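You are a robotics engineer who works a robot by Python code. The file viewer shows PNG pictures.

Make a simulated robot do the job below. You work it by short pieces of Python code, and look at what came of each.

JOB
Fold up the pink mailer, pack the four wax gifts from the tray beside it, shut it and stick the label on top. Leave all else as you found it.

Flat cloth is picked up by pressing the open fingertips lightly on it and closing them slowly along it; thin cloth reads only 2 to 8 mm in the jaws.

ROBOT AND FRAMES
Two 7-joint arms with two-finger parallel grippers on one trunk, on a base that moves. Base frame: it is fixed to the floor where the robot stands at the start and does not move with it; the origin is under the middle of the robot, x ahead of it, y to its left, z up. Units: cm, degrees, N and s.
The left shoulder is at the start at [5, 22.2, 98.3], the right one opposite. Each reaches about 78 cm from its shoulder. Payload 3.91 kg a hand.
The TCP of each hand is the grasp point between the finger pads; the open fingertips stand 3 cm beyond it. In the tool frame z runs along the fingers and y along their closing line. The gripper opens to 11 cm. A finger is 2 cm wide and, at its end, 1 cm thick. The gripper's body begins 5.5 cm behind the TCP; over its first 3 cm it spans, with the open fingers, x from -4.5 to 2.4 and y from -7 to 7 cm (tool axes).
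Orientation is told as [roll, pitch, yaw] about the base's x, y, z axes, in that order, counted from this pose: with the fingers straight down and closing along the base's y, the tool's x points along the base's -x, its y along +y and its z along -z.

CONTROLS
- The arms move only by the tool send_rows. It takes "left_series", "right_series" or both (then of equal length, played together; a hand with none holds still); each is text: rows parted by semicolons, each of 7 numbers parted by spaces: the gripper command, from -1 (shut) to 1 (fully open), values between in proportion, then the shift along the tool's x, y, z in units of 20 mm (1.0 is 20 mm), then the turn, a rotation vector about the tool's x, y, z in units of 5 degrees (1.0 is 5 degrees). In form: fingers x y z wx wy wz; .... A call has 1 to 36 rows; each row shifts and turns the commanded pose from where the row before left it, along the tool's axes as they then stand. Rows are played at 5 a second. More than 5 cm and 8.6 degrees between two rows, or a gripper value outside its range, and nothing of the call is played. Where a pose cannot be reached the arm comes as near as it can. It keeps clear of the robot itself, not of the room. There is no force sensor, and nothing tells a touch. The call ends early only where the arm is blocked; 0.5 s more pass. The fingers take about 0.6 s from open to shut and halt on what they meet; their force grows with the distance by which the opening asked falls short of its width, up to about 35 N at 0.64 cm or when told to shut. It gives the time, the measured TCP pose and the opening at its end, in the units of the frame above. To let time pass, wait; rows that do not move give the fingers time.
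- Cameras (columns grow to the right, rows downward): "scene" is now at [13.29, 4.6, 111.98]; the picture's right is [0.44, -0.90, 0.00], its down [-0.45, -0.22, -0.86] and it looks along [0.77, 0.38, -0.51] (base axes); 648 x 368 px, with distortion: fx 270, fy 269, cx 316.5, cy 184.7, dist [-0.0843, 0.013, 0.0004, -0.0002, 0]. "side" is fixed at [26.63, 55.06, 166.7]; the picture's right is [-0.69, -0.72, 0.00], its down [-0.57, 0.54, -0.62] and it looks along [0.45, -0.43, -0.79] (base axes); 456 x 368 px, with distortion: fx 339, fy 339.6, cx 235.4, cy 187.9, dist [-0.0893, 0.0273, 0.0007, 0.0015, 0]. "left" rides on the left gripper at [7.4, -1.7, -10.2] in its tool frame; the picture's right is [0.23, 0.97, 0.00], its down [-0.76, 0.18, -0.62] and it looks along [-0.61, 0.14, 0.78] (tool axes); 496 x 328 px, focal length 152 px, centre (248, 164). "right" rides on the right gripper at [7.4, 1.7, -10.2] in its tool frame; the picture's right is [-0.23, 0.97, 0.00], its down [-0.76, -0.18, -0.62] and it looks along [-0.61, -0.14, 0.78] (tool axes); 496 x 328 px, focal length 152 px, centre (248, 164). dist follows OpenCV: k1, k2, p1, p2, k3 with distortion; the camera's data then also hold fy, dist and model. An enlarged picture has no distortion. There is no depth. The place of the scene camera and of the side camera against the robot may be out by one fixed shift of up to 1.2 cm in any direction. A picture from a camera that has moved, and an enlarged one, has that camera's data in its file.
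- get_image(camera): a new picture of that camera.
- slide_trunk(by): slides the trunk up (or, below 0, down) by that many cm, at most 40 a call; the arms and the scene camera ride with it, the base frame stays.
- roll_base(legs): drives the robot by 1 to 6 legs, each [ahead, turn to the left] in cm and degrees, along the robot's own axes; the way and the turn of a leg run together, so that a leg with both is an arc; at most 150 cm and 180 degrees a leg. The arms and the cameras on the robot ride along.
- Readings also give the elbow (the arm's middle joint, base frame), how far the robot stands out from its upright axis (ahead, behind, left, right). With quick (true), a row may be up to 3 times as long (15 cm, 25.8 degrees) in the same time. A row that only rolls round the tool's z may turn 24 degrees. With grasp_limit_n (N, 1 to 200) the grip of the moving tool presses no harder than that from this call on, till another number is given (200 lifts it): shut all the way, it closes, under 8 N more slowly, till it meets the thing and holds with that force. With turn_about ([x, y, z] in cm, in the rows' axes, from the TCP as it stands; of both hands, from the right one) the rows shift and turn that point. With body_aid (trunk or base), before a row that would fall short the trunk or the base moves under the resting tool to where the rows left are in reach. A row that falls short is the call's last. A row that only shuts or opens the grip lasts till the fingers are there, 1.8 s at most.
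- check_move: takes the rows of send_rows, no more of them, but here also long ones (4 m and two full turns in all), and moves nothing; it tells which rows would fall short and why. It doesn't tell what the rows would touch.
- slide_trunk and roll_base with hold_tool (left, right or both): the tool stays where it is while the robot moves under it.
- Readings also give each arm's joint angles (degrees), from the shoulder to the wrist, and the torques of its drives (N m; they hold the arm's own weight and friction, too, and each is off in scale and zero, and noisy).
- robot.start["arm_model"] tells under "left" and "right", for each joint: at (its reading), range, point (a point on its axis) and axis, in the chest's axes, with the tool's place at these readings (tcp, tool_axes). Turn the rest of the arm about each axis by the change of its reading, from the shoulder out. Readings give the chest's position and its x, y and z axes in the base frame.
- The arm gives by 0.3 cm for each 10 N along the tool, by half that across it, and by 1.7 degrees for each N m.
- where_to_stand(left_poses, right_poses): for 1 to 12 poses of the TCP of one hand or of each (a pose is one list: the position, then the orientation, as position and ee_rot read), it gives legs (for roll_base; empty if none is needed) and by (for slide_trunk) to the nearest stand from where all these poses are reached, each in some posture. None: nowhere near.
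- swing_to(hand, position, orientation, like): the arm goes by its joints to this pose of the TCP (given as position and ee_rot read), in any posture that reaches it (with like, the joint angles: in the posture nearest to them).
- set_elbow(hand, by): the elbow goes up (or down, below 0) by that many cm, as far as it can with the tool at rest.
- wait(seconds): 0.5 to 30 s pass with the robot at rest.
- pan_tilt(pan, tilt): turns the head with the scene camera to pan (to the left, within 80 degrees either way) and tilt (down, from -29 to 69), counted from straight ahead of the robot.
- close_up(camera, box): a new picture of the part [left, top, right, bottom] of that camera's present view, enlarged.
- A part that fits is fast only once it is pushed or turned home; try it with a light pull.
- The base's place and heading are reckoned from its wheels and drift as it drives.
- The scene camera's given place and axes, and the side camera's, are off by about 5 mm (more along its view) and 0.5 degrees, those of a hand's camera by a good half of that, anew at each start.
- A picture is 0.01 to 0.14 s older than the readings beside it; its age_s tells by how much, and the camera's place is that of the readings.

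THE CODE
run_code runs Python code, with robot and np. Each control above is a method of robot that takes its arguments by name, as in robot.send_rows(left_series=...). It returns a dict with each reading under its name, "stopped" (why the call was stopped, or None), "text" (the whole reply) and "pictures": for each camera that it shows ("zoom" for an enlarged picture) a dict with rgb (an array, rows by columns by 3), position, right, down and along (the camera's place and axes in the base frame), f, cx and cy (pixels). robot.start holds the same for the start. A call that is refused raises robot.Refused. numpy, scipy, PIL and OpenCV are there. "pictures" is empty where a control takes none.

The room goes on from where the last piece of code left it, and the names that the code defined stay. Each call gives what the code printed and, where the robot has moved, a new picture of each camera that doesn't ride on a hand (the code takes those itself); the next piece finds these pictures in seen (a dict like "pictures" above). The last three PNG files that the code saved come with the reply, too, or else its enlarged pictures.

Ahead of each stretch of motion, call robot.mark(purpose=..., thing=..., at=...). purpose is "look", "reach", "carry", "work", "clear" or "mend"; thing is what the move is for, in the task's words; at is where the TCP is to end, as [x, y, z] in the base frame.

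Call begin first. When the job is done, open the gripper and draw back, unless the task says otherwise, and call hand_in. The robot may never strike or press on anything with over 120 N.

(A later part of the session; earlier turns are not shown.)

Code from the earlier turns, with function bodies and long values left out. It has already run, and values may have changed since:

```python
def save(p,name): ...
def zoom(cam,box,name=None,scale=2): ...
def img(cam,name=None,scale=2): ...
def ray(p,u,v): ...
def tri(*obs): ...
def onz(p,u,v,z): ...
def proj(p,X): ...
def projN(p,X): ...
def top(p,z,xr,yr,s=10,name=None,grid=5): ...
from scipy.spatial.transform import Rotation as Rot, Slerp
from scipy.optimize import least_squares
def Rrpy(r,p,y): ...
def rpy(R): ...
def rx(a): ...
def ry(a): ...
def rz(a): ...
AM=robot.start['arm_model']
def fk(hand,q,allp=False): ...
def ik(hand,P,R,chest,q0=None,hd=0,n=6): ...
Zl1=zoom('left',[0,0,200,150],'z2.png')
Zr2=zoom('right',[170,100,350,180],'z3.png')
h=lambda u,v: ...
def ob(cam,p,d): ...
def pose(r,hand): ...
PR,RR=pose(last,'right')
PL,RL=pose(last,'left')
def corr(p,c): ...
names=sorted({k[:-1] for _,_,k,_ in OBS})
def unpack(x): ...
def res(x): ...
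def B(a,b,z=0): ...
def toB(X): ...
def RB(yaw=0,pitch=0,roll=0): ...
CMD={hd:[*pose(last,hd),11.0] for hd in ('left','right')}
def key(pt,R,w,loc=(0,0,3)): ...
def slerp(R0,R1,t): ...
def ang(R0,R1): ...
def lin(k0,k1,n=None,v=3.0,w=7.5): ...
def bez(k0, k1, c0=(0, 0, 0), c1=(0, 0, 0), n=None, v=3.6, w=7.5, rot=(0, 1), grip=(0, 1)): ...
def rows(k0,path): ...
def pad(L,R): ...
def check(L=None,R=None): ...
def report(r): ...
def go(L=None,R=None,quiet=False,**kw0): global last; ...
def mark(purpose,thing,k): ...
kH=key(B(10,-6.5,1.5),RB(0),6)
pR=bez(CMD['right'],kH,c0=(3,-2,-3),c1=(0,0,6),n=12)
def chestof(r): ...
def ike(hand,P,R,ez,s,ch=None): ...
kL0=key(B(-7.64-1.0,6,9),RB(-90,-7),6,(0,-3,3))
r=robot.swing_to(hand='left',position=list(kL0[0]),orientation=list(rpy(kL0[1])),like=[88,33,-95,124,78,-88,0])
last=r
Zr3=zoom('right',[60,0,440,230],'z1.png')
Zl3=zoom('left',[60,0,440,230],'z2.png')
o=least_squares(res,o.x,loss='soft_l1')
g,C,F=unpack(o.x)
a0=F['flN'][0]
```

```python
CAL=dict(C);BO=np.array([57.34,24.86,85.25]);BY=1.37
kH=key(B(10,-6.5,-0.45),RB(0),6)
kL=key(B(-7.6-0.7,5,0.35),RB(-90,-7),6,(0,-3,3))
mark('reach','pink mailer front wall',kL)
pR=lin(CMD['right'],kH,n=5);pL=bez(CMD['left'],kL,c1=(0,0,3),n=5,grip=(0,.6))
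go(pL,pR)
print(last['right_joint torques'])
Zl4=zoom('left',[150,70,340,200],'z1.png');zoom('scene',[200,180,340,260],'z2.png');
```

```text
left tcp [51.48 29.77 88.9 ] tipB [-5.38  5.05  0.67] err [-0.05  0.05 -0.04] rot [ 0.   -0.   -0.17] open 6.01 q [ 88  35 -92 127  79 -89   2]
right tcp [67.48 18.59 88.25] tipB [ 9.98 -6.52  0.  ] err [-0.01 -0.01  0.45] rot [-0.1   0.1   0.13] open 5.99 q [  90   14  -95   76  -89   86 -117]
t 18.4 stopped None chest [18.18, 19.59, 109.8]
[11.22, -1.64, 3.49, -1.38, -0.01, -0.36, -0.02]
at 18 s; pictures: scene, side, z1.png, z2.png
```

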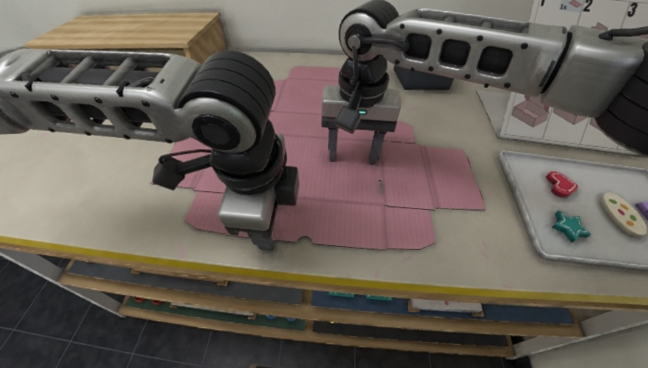

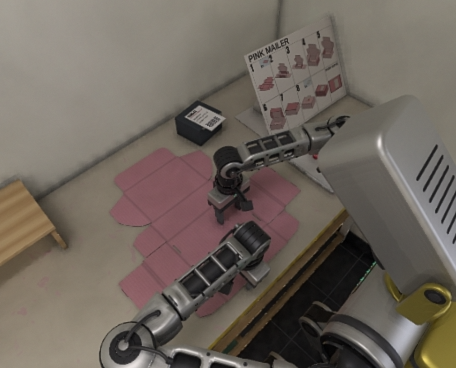

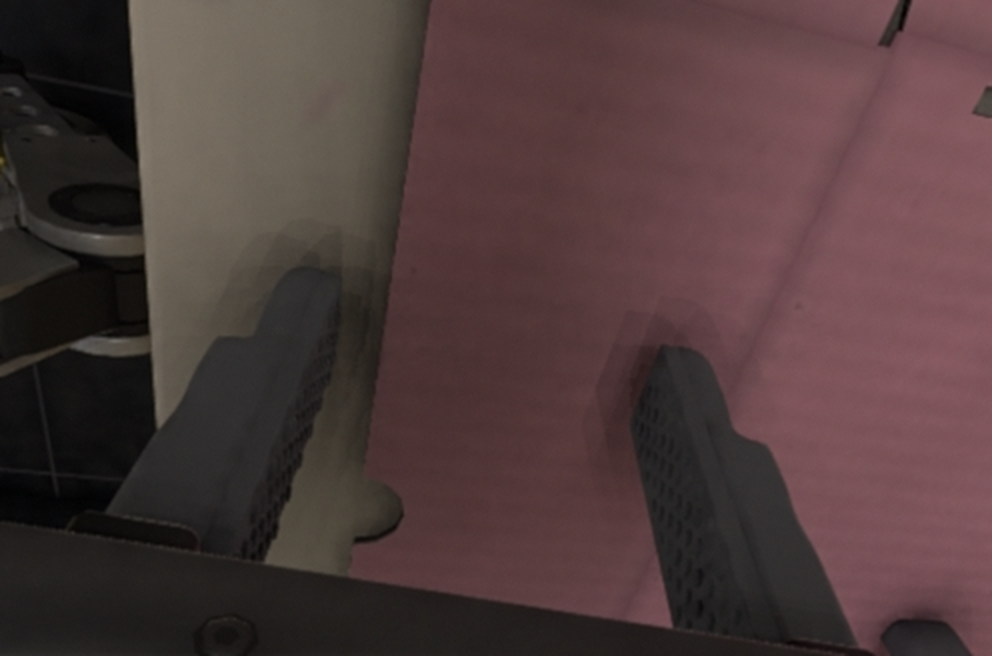

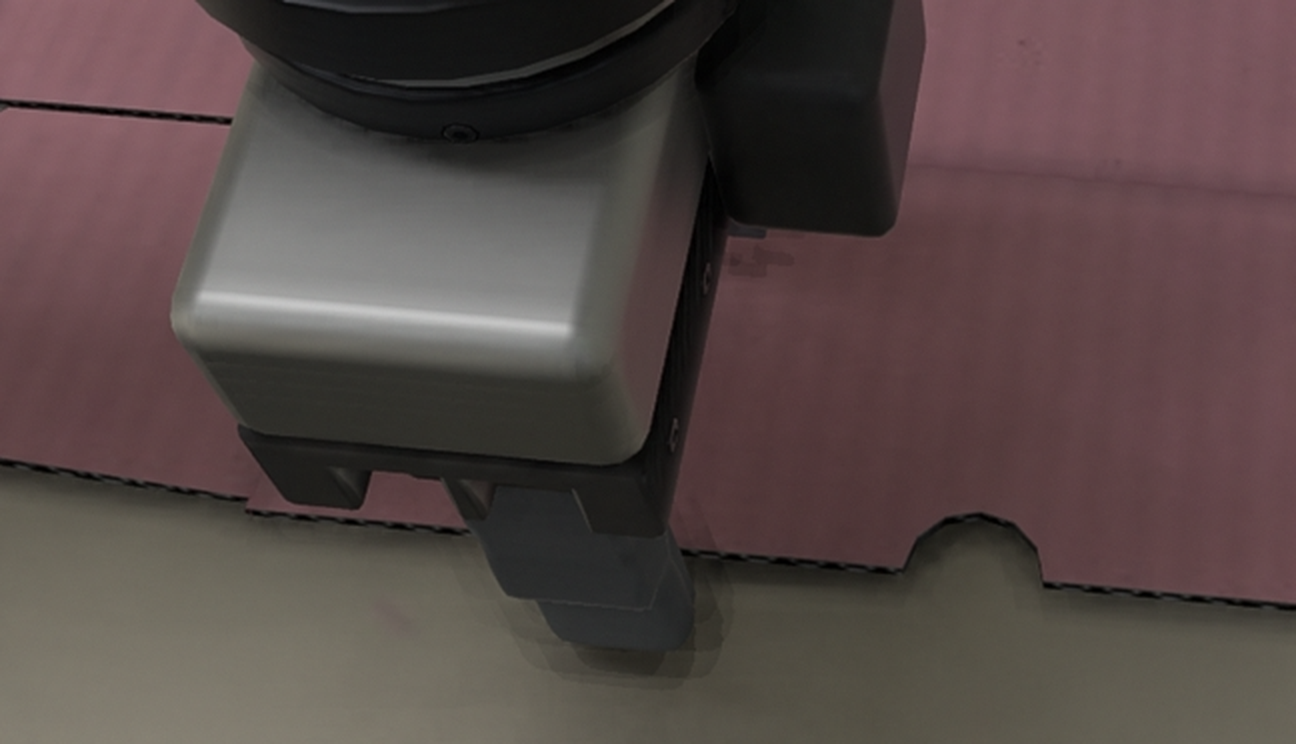

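```python
def cc(p,cam): return corr(p,CAL[cam])
print([toB(onz(cc(Zl4,'left'),*h(u,v),85.25)) for u,v in [(428,0),(396,240),(365,470)]])
def jac(hand,q):
    P,R,pts=fk(hand,q,True);J=np.zeros((6,7))
    for i in range(7):
        d=np.array(q,float);d[i]+=.01;P2,R2_=fk(hand,d)
        J[:3,i]=(P2-P)/100/np.radians(.01);J[3:,i]=Rot.from_matrix(R2_@R.T).as_rotvec()/np.radians(.01)
    return J
def force(hand,r1,r0):
    J=jac(hand,r1[hand+'_joint angles']);dt=np.array(r1[hand+'_joint torques'])-np.array(r0[hand+'_joint torques'])
    return -np.linalg.lstsq(J[:3].T,dt,rcond=None)[0]
print('force on right',force('right',last,r))
r0=last
RLf=RB(-90,-7);loc=(0,-3,3)
mark('work','pink mailer front wall',key(B(-6.7,5,3),RLf,6,loc))
p=[key(B(-8.1,5,-0.1),RLf,6,loc),key(B(-7.9,5,-0.24),RLf,6,loc),key(B(-7.65,5,-0.24),RLf,6,loc),key(B(-7.4,5,-0.24),RLf,6,loc)]
go(p,None)
print('force on left',force('left',last,r0))
Zl4=zoom('left',[150,70,340,200],'z1.png');zoom('scene',[200,180,340,260],'z2.png');
```

```text
[array([-7.77, 10.69,  0.  ]), array([-7.74,  6.88,  0.  ]), array([-7.7 ,  1.48,  0.  ])]
force on right [-2.09 -2.19 11.47]
left tcp [52.29 29.76 88.38] tipB [-4.59  5.02  0.15] err [-0.14  0.02  0.03] rot [-0.01  0.4  -0.27] open 6.04 q [ 87  35 -92 126  79 -88   0]
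right tcp [67.47 18.59 88.25] tipB [ 9.98 -6.51  0.  ] err [-0.02 -0.01  0.45] rot [ 0.   -0.1   0.13] open 5.99 q [  90   14  -95   76  -89   86 -117]
t 19.5 stopped None chest [18.15, 19.59, 109.79]
force on left [-4.15  2.44  3.18]
at 20 s; pictures: scene, side, z1.png, z2.png
```

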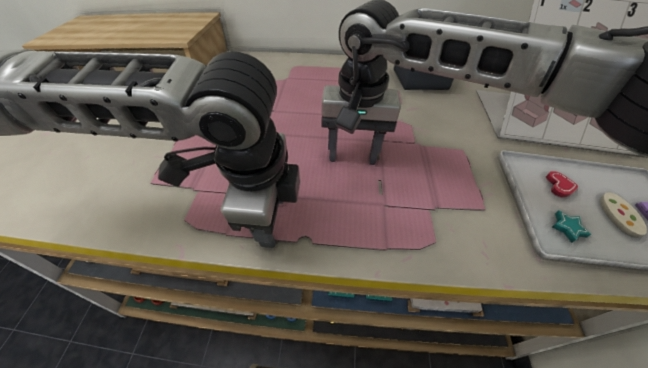

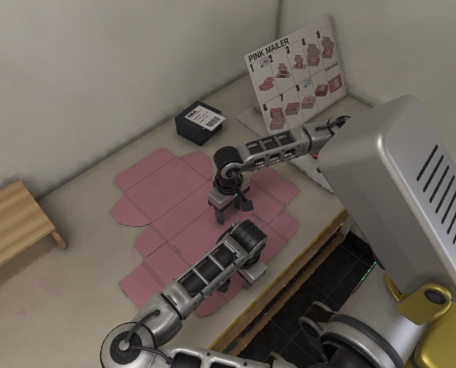

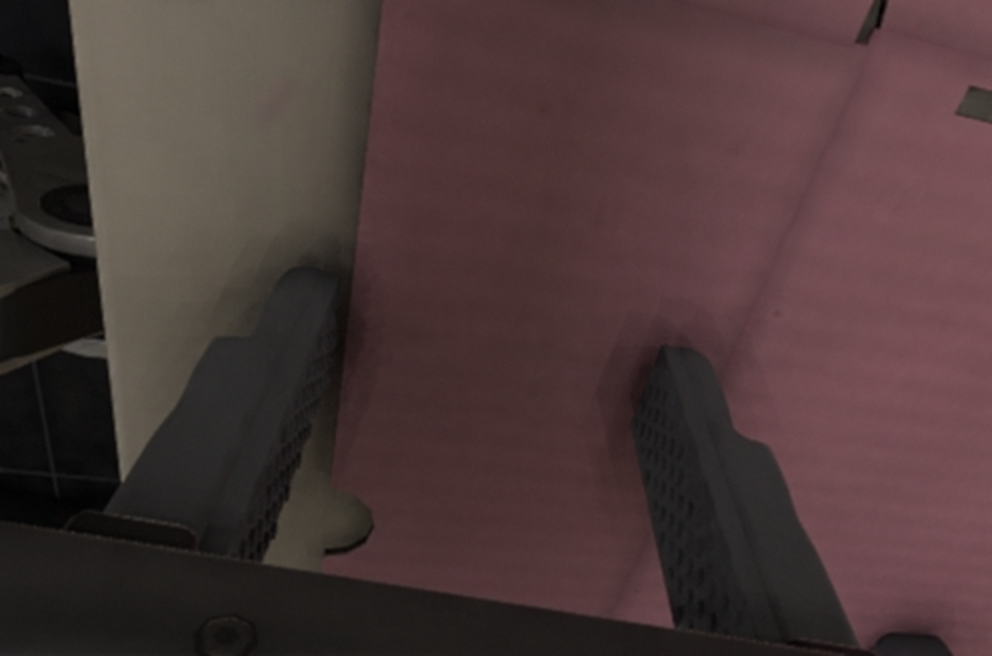

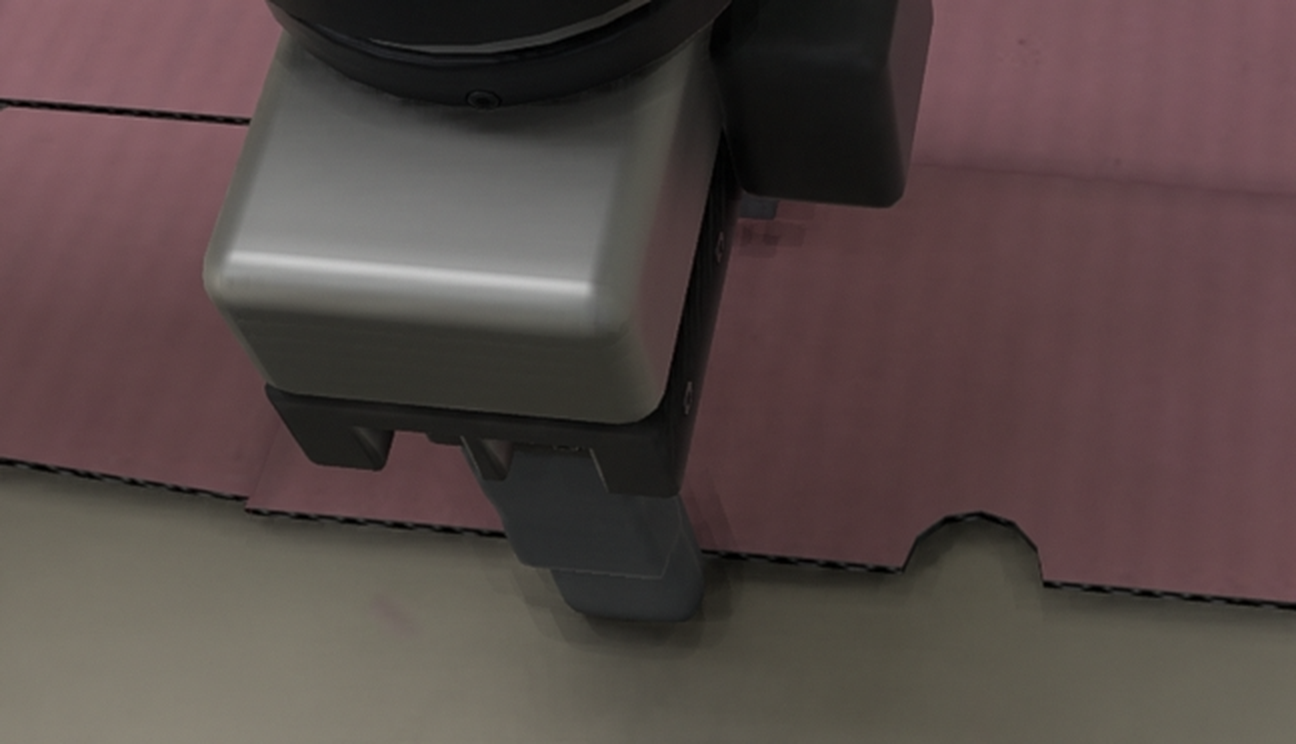

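```python
def arc(th,r=7.38): t=np.radians(th);return key(B(-r*np.cos(t),5,-0.24+7.45*np.sin(t)),RLf,6,loc)
p=[arc(t) for t in (2,6,12,18,25)]
go(p,None)
print('force on left',force('left',last,r0))
Zl4=zoom('left',[150,70,340,200],'z1.png');zoom('scene',[170,160,450,270],'z2.png');
```

```text
left tcp [52.98 29.67 91.38] tipB [-3.87  4.92  3.15] err [-0.17 -0.09 -0.12] rot [ 0.1  -0.1  -0.07] open 6.0 q [ 90  35 -89 124  84 -91  -2]
right tcp [67.48 18.59 88.25] tipB [ 9.99 -6.51  0.  ] err [-0.01 -0.01  0.45] rot [-0.   -0.    0.13] open 5.99 q [  90   14  -95   76  -89   86 -117]
t 21.4 stopped None chest [18.18, 19.59, 109.79]
force on left [-2.02  2.77  1.28]
at 21 s; pictures: scene, side, z1.png, z2.png
```

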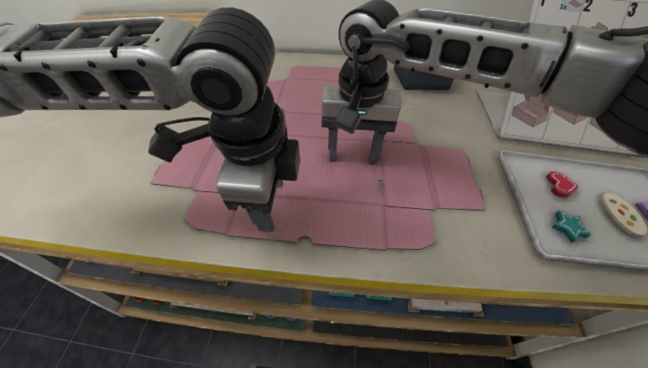

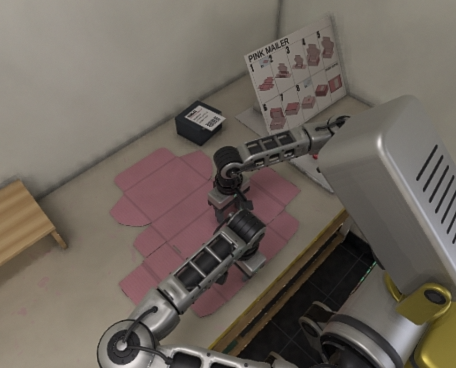

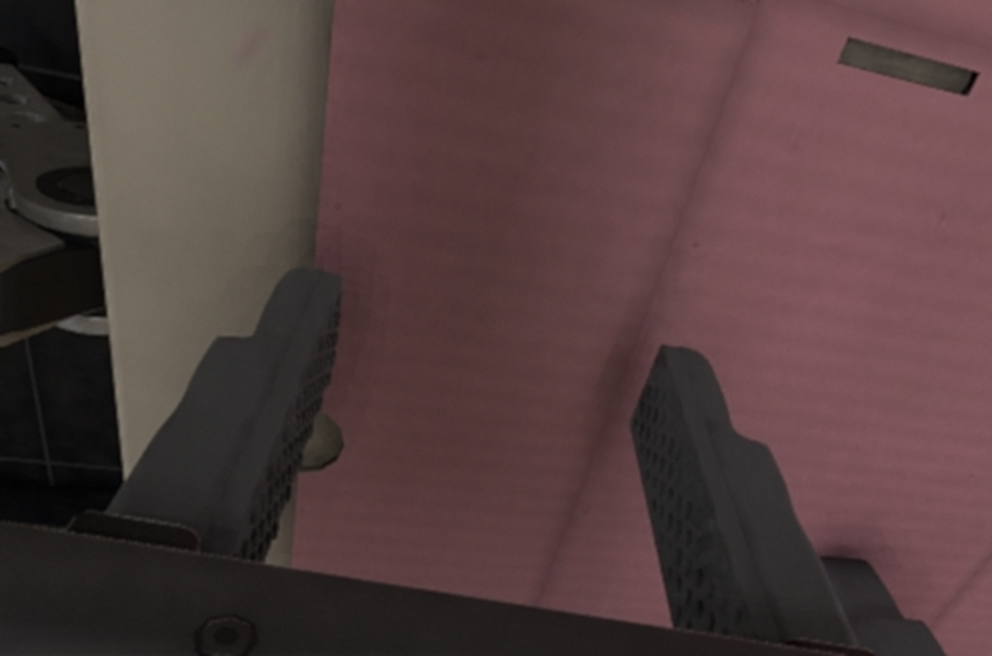

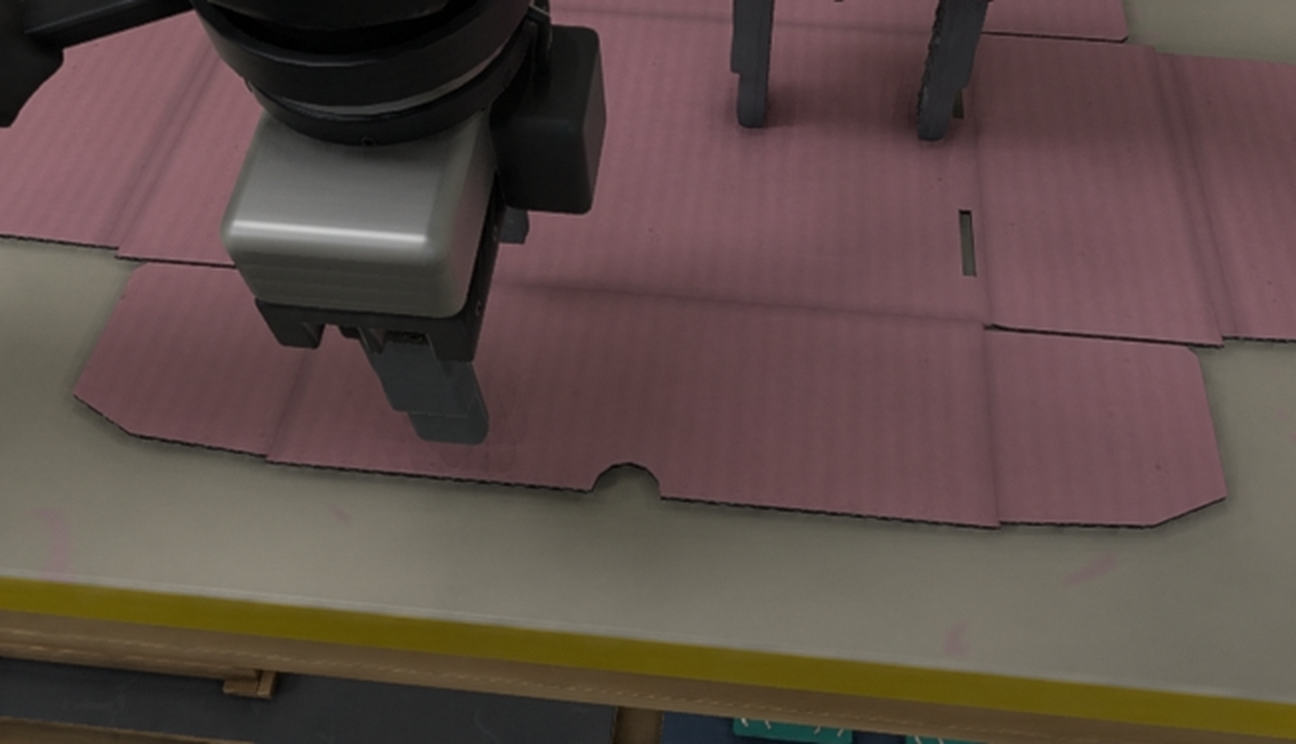

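```python
def intool(p,hand,r,uv,z=3):
    P,R=pose(r,hand);o_,d=ray(p,*uv);o_=R.T@(o_-P);d=R.T@d;return o_+d*(z-o_[2])/d[2]
for uv in [(340,280),(664,347),(632,426)]: print(intool(cc(Zl4,'left'),'left',last,h(*uv)),intool(Zl4,'left',last,h(*uv)))
mark('mend','pink mailer front wall',key(B(-7.05,5,-0.22),RLf,6,loc))
p=[key(B(a,5,z),RLf,6,loc) for a,z in [(-7.8,1.8),(-8.2,0.5),(-8.0,-0.15),(-7.6,-0.22),(-7.3,-0.22),(-7.05,-0.22)]]
go(p,[key(B(10,-6.5,-0.8),RB(0),6)])
print('force on left',force('left',last,r0))
Zl4=zoom('left',[150,70,340,200],'z1.png');zoom('scene',[170,160,450,270],'z2.png');
```

```text
[ 0.99 -3.33  3.  ] [ 0.89 -3.41  3.  ]
[1.02 2.98 3.  ] [0.92 2.88 3.  ]
[-0.91  2.97  3.  ] [-1.01  2.88  3.  ]
left tcp [52.55 29.81 88.42] tipB [-4.33  5.06  0.19] err [-0.23  0.06  0.05] rot [-0.01  0.4  -0.27] open 6.11 q [ 87  35 -92 125  79 -88  -1]
right tcp [67.47 18.59 88.25] tipB [ 9.99 -6.51  0.  ] err [-0.02 -0.01  0.8 ] rot [ 0.01 -0.2   0.13] open 5.99 q [  90   14  -95   76  -89   85 -117]
t 22.9 stopped None chest [17.98, 19.61, 109.67]
force on left [-7.36  3.3   2.29]
at 23 s; pictures: scene, side, z1.png, z2.png
```

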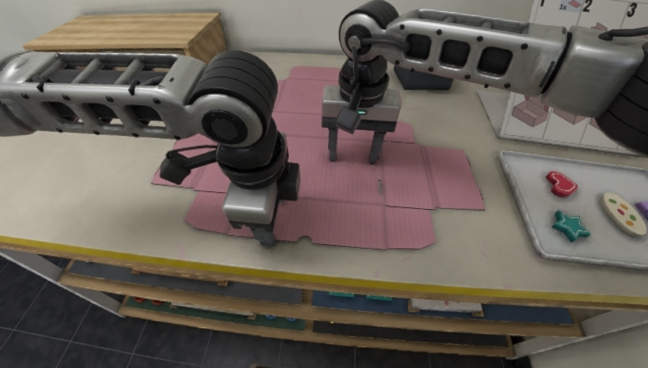

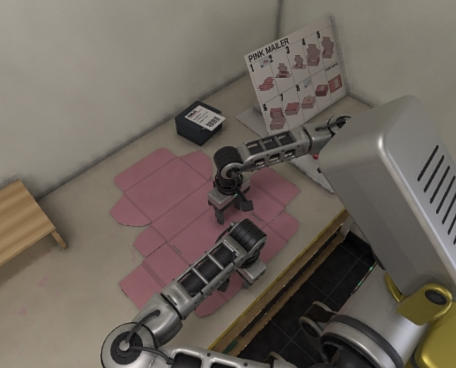

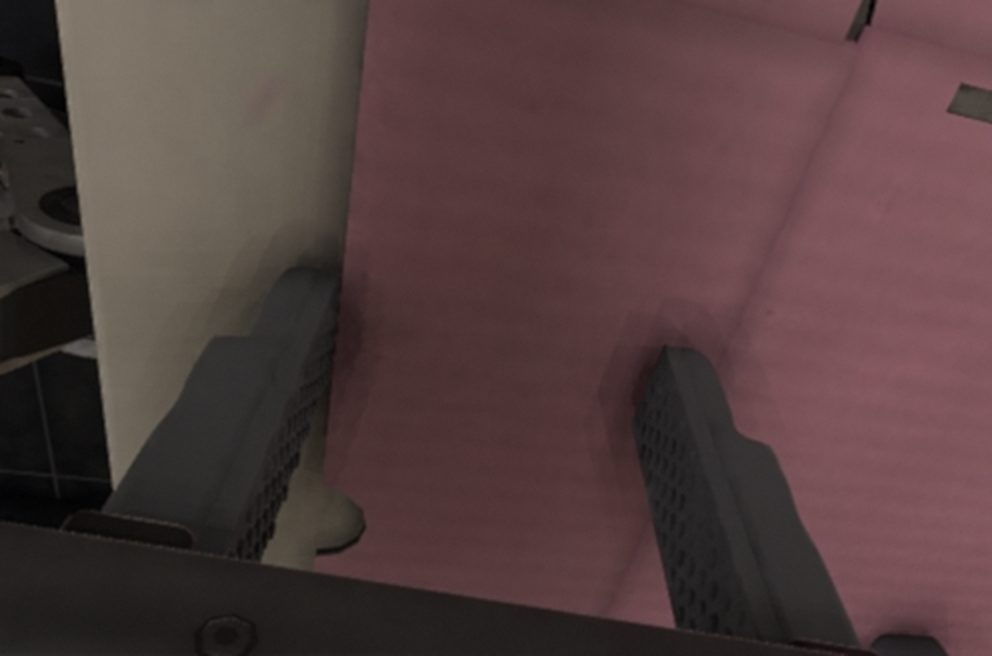

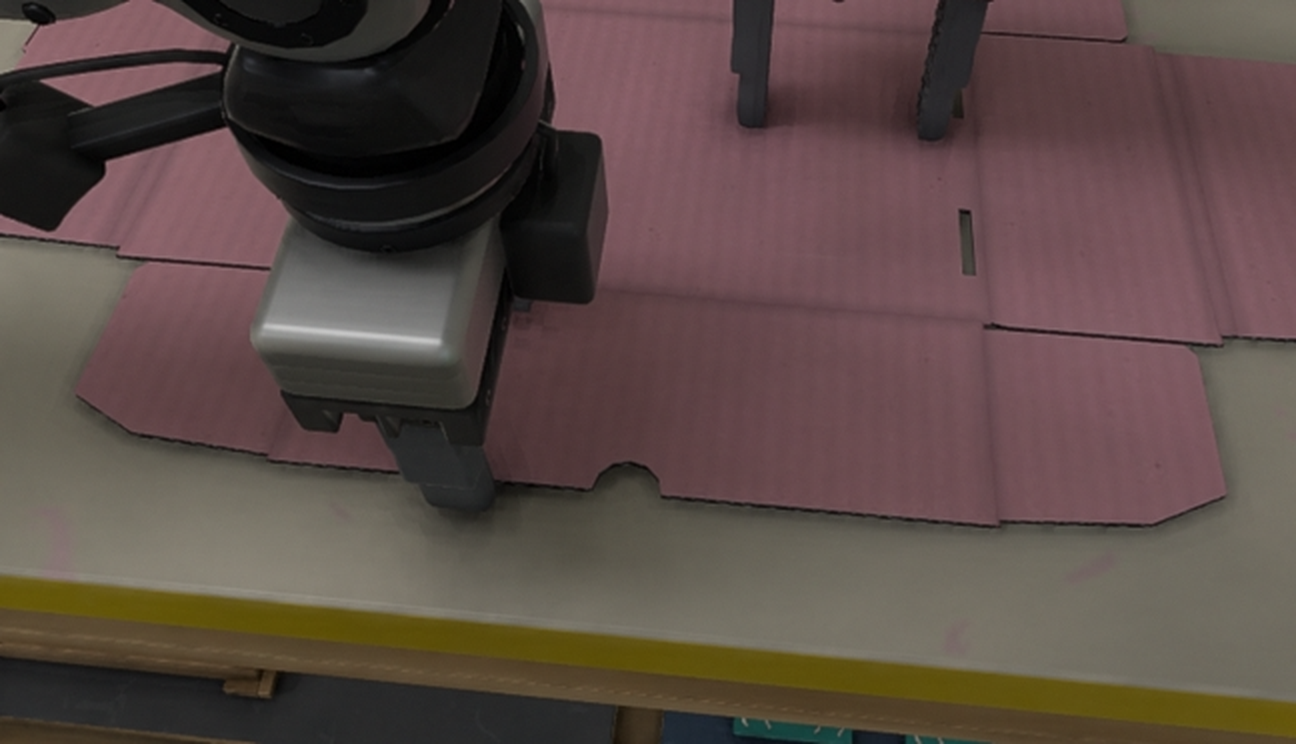

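```python
mark('work','pink mailer front wall',arc(20,6.95))
def arc(th,r=6.95): t=np.radians(th);return key(B(-7.4*np.cos(t)+(7.4-r),5,-0.22+7.4*np.sin(t)),RLf,6,loc)
p=[arc(t) for t in (1,3.5,8,14,20)]
go(p,None)
print('force on left',force('left',last,r0))
Zl4=zoom('left',[150,70,340,200],'z1.png');zoom('scene',[170,160,450,270],'z2.png');
```

```text
left tcp [53.26 29.74 90.77] tipB [-3.59  4.98  2.54] err [-0.07 -0.02 -0.13] rot [ 0.1  -0.1  -0.17] open 5.97 q [ 89  35 -89 124  82 -90  -2]
right tcp [67.64 18.68 88.26] tipB [10.16 -6.42  0.01] err [0.15 0.08 0.81] rot [ 0.1  -0.2  -0.07] open 6.02 q [  90   14  -95   76  -89   85 -117]
t 24.2 stopped None chest [18.14, 19.56, 109.7]
force on left [-1.06  1.23 -1.19]
at 24 s; pictures: scene, side, z1.png, z2.png
```

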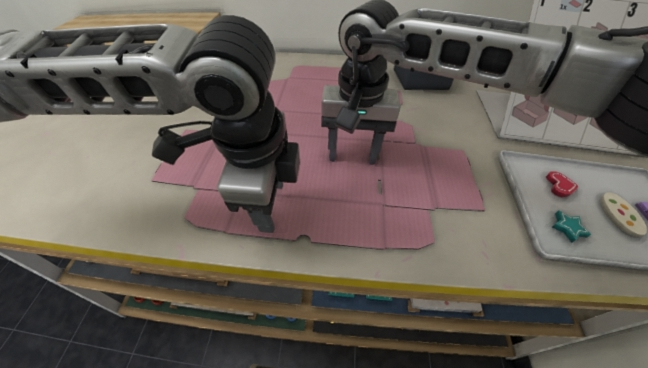

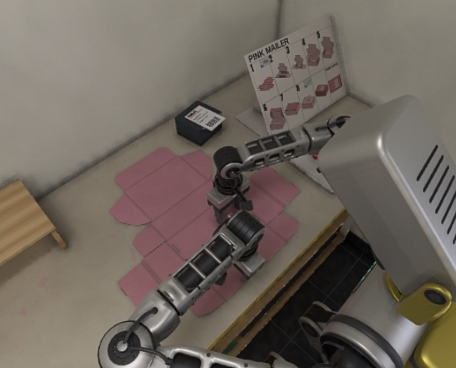

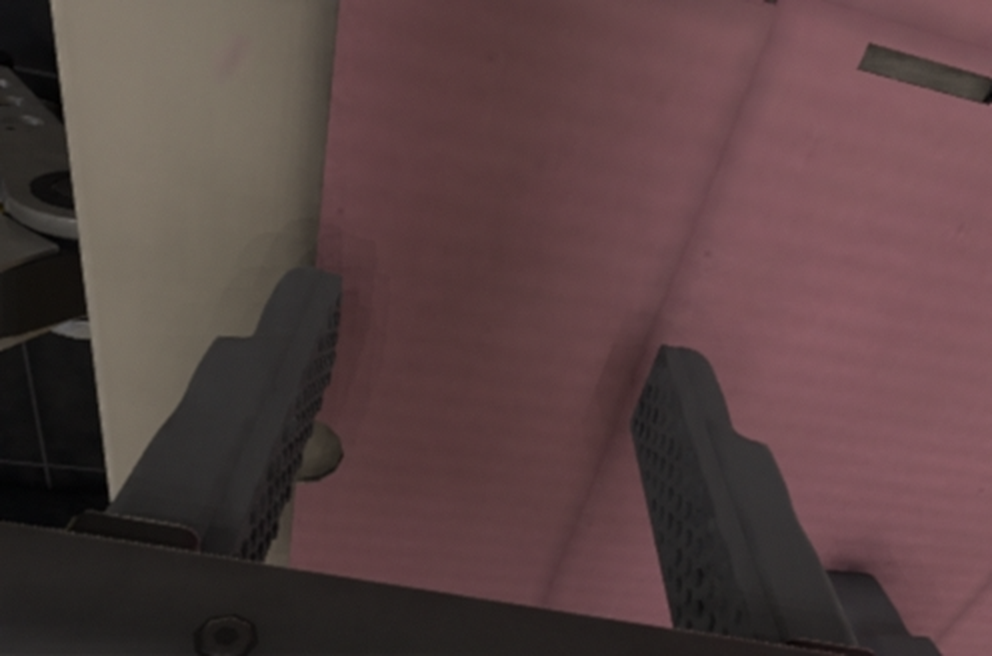

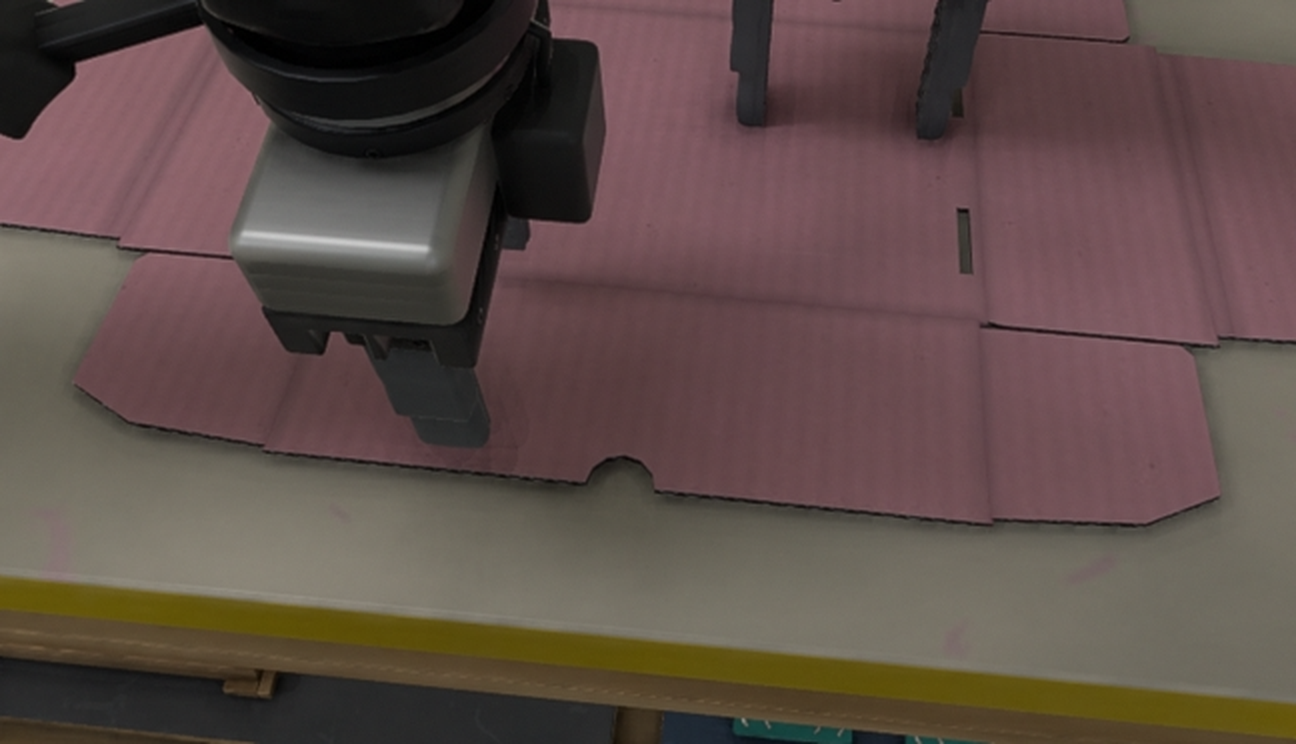

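```python
Pl,Rl=pose(last,'left')
FIX=[('right',Zr2,PR+RR@[1,-5.64,3],h(121,345)),('right',Zr2,PR+RR@[-1,-5.64,3],h(163,428)),('right',Zr2,PR+RR@[1,5.64,3],h(757,209)),('right',Zr2,PR+RR@[-1,5.64,3],h(755,314)),
 ('left',Zl1,PL+RL@[1,-5.64,3],h(815,518)),('left',Zl1,PL+RL@[-1,-5.64,3],h(817,600)),
 ('left',Zl4,Pl+Rl@[1,-3.14,3],h(340,280)),('left',Zl4,Pl+Rl@[1,3.14,3],h(664,347)),('left',Zl4,Pl+Rl@[-1,3.14,3],h(632,426))]
def res2(x):
    (y0,yaw,z),C,F=unpack(x);out=list(res(x))+[(z-85.25)/.03]
    for c,p,X,uv in FIX: out+=list((proj(corr(p,C[c]),X)-uv)/0.8)
    return np.array(out)
o=least_squares(res2,o.x,loss='soft_l1');g,C,F=unpack(o.x);CAL=dict(C)
print(g,np.sqrt(np.mean(o.fun**2)));print(C);print(o.fun[-18:].reshape(-1,2)*.8)
a0=F['flN'][0];FT={n:F[n]-[a0,0] for n in names};print(FT)
print('origin',np.array([57,g[0],g[2]])+rz(g[1])@[a0,0,0])
def fitpose(obs,apply=True):
    # obs: (picture, camera, box point or feature name, pixel in the doubled picture)
    global BO,BY
    def pt(k):
        if isinstance(k,str): a,b=FT[k[:-1]];return np.array([a,b*(1 if k[-1]=='+' else -1),0])
        return np.array(k,float)
    def f(x):
        return np.concatenate([proj(cc(p,c),np.array([x[0],x[1],85.25])+rz(x[2])@pt(k))-h(*uv) for p,c,k,uv in obs])
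    s=least_squares(f,[BO[0],BO[1],BY]);print('pose',s.x,'res',s.fun.round(1))
    if apply: BO=np.array([s.x[0],s.x[1],85.25]);BY=s.x[2]
Z=zoom('scene',[170,160,450,270])
fitpose([(Z,'scene','fw+',(264,449)),(Z,'scene','fw-',(992,522)),(Z,'scene','fe+',(74,384)),(Z,'scene','fe-',(1220,496)),(Z,'scene','slotN-',(965,241)),(Z,'scene','wallN+',(118,246)),(Z,'scene','wallN-',(1219,346)),(Z,'scene','wallF-',(1156,46))])
print([toB(onz(cc(Zl4,'left'),*h(u,v),85.25)) for u,v in [(339,0),(319,240),(291,560),(926,73)]])
```

```text
[24.81  1.3  85.28] 0.7056916527441437
{'scene': array([ 0.12, -0.3 ,  1.14,  0.35, -0.04, -0.15]), 'right': array([-0.06,  0.07, -0.1 ,  0.15,  0.23, -0.04]), 'left': array([ 0.18,  0.03, -0.16,  0.11,  0.13,  0.1 ]), 'side': array([-0.57, -0.43,  0.97, -0.05,  0.39,  0.21])}
[[-1.64 -0.49]
 [ 0.31  1.32]
 [-0.09 -0.69]
 [ 0.3   0.15]
 [-0.39 -0.16]
 [-0.66  0.68]
 [ 3.31 -0.54]
 [ 0.66 -0.21]
 [ 0.32  0.73]]
{'be': array([21.44, 18.76]), 'fe': array([-5.87, 18.69]), 'flF': array([15.71, 11.62]), 'flN': array([ 0.  , 11.61]), 'flapF': array([14.88, 27.93]), 'flapN': array([ 0.74, 27.84]), 'fw': array([-7.6 , 11.55]), 'lidF': array([38.3 , 10.77]), 'lidN': array([23.47, 10.85]), 'slotF': array([11.85, 11.21]), 'slotN': array([ 3.74, 11.2 ]), 'wallF': array([15.61, 19.74]), 'wallN': array([ 0.05, 19.67]), 'wing': array([35.12, 17.66]), 'wing2': array([29.89, 17.61])}
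origin [57.38 24.82 85.28]
pose [57.57 24.95  0.65] res [ 0.1  0.3 -0.2  0.5  0.3 -0.1 -0.2  0.1 -0.   0.2  0.4 -0.  -0.3 -0.8 -0.1  0.4]
[array([-7.66,  9.93,  0.  ]), array([-7.63,  5.54,  0.  ]), array([-7.59, -3.99,  0.  ]), array([ 3.71, 11.23,  0.  ])]
at 24 s; pictures: 068_zoom.png
```

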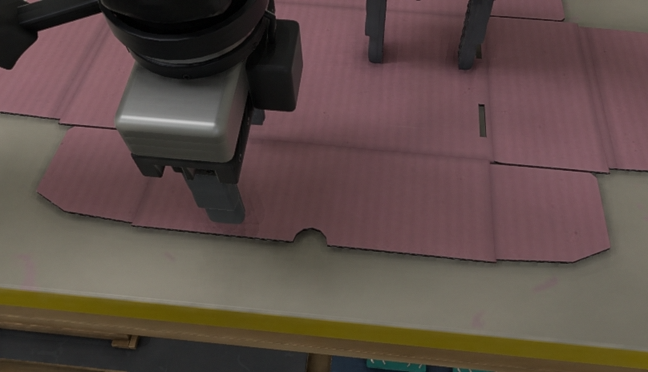

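```python
kH=key(B(13,-4.5,-1.0),RB(0),11)
pR=[key(B(10.2,-6.4,0.8),RB(0),6),key(B(11.5,-5.5,1.3),RB(0),9),key(B(12.8,-4.6,1.0),RB(0),11),key(B(13,-4.5,0.4),RB(0),11),key(B(13,-4.5,-0.3),RB(0),11),kH]
RLf=RB(-90,-3.5);loc=(0,-4.3,3)
pL=[key(B(a,b,z),Rr,w,(0,-w/2,3)) for a,b,z,Rr,w in [(-7.2,4.6,2.2,RB(-90,-6),7),(-7.9,3.8,1.7,RB(-90,-5),8.6),(-8.2,3.0,1.1,RB(-90,-4),8.6),(-8.2,2.7,0.5,RLf,8.6),(-8.05,2.6,0,RLf,8.6),(-7.85,2.6,-0.22,RLf,8.6)]]
mark('mend','pink mailer front wall',pL[-1])
go(pL,pR);r0=last
k=list(pL[-1]);k[2]=7.0
go([k,k,k],None,grasp_limit_n=5)
print('force on left',force('left',last,r0))
Zl4=zoom('left',[130,70,360,200],'z1.png');zoom('scene',[170,160,450,270],'z2.png');
```

```text
left tcp [53.6  27.51 88.26] tipB [-3.76  2.6   0.02] err [-0.2   0.01 -0.03] rot [-0.2  -0.   -0.05] open 8.61 q [ 87  30 -92 118  83 -88  -3]
right tcp [70.57 20.58 88.29] tipB [12.95 -4.52  0.04] err [-0.05 -0.01  1.04] rot [-0.1   0.1   0.15] open 10.96 q [  89    6  -94   62  -88   86 -123]
t 25.7 stopped None chest [17.89, 19.59, 109.54]
left tcp [53.52 27.48 88.25] tipB [-3.84  2.58  0.01] err [-0.28 -0.02 -0.04] rot [ 0.1   0.1  -0.25] open 7.11 q [ 87  30 -92 118  83 -88  -3]
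right tcp [70.6  20.61 88.28] tipB [12.99 -4.49  0.03] err [-0.02  0.01  1.03] rot [-0.1  -0.2   0.15] open 10.9 q [  89    6  -94   62  -89   86 -123]
t 27.3 stopped None chest [17.9, 19.6, 109.5]
force on left [-2.85  0.85 -1.33]
at 27 s; pictures: scene, side, z1.png, z2.png
```

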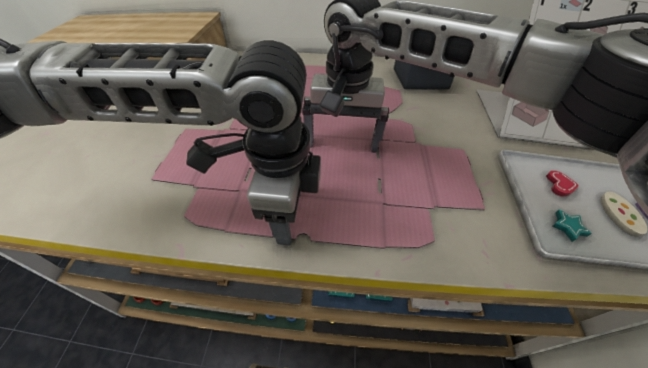

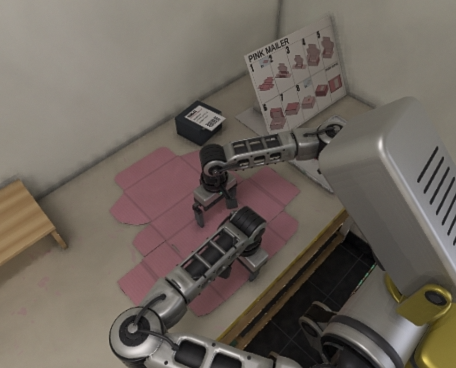

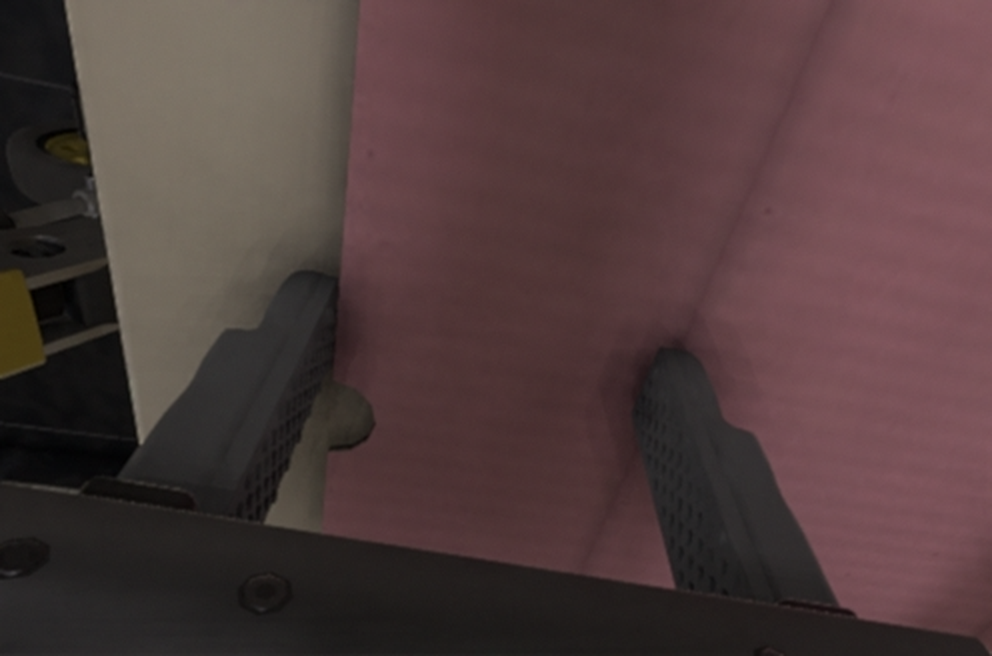

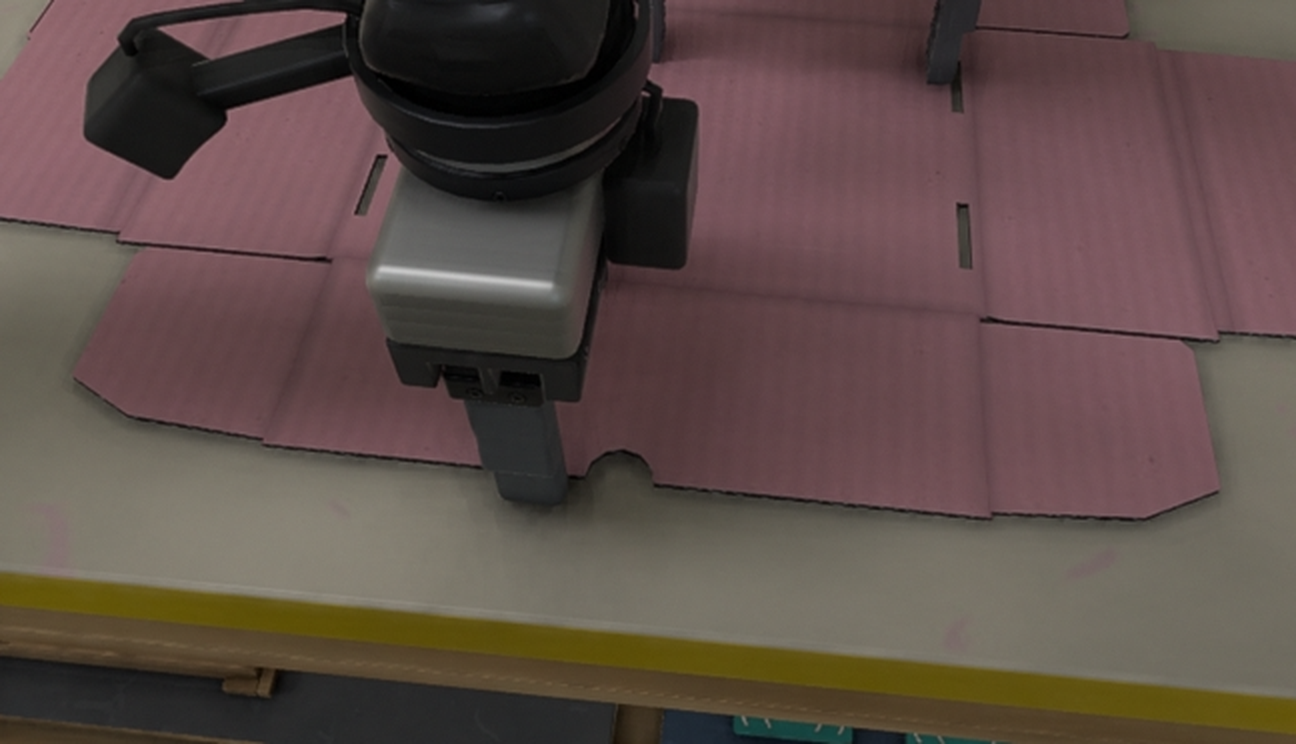

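```python
K0=list(CMD['left'])
def arc(th,w=6.0,db=0): t=np.radians(th);return [K0[0]+rz(BY)@[7.5*(1-np.cos(t)),db,7.5*np.sin(t)],K0[1],w]
mark('work','pink mailer front wall',arc(6))
go([arc(0),arc(1),arc(3),arc(6)],None,grasp_limit_n=8)
print('force on left',force('left',last,r0))
Zl4=zoom('left',[130,70,360,200],'z1.png');zoom('scene',[170,160,450,270],'z2.png');
```

```text
left tcp [53.32 27.57 88.88] tipB [-4.08  2.69  0.63] err [-0.52  0.07 -0.19] rot [ 0.29  0.9  -0.35] open 6.16 q [ 88  30 -91 118  85 -89  -3]
right tcp [70.71 20.67 88.32] tipB [13.11 -4.42  0.07] err [0.09 0.07 1.07] rot [ 0.1  -0.4   0.05] open 10.97 q [  89    6  -94   62  -89   86 -123]
t 29.3 stopped None chest [17.9, 19.63, 109.5]
force on left [-7.8   1.67 -5.5 ]
at 29 s; pictures: scene, side, z1.png, z2.png
```

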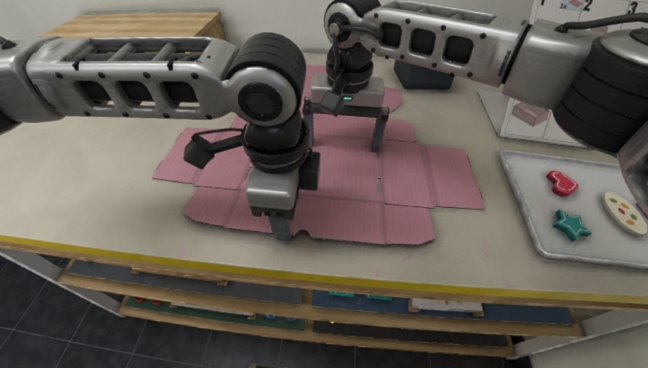

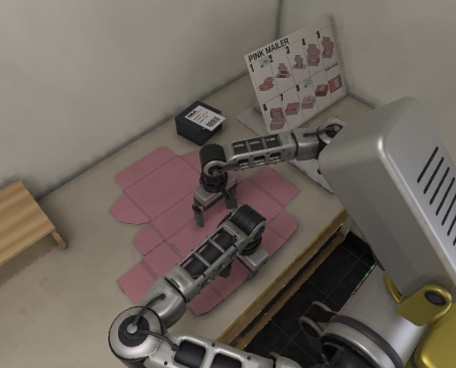

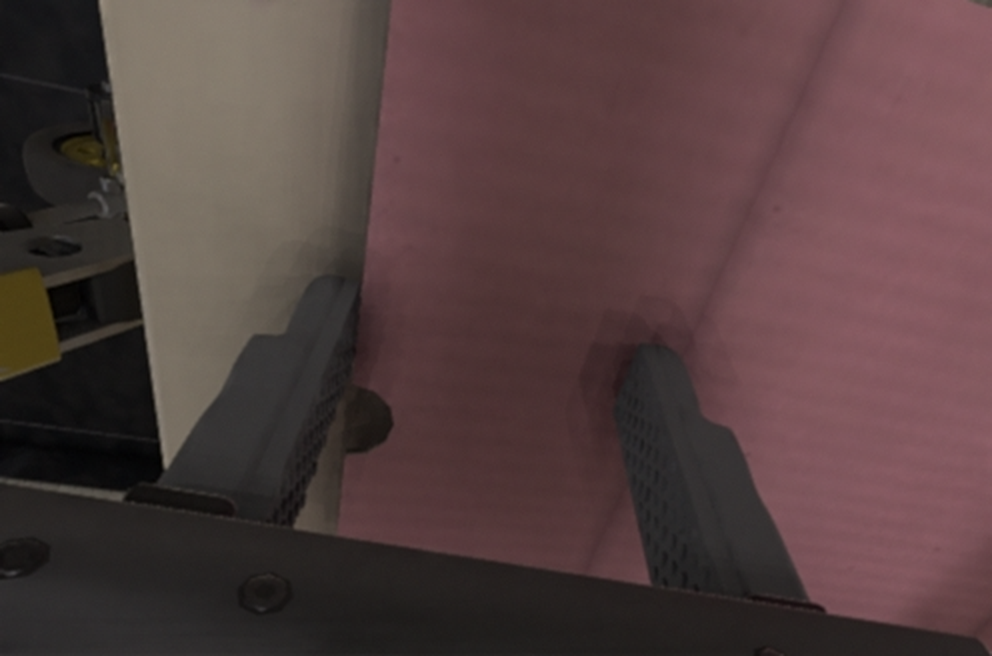

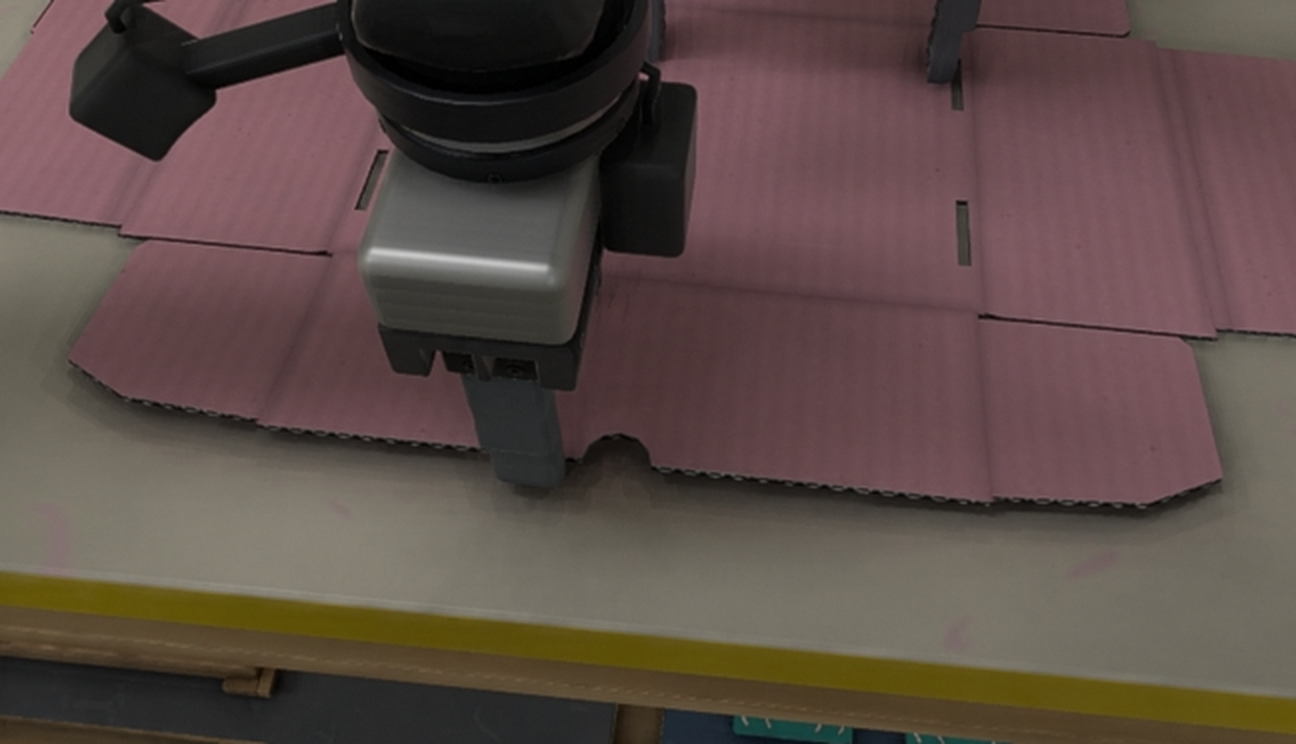

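```python
mark('work','pink mailer front wall',arc(40))
go([arc(t,5.9) for t in (9,14,20,27,34,40)],None)
print('force on left',force('left',last,r0))
Zl4=zoom('left',[100,20,400,220],'z1.png');zoom('scene',[170,140,450,270],'z2.png');
```

```text
left tcp [55.53 27.47 93.13] tipB [-1.82  2.55  4.89] err [-0.02 -0.05  0.02] rot [ 0.   -0.2   0.05] open 5.87 q [ 92  29 -87 114  89 -92  -6]
right tcp [70.71 20.67 88.32] tipB [13.11 -4.43  0.07] err [0.09 0.07 1.07] rot [ 0.   -0.3  -0.05] open 10.97 q [  90    6  -94   62  -89   86 -123]
t 30.9 stopped None chest [18.02, 19.55, 109.56]
force on left [ 0.3   1.82 -3.74]
at 31 s; pictures: scene, side, z1.png, z2.png
```

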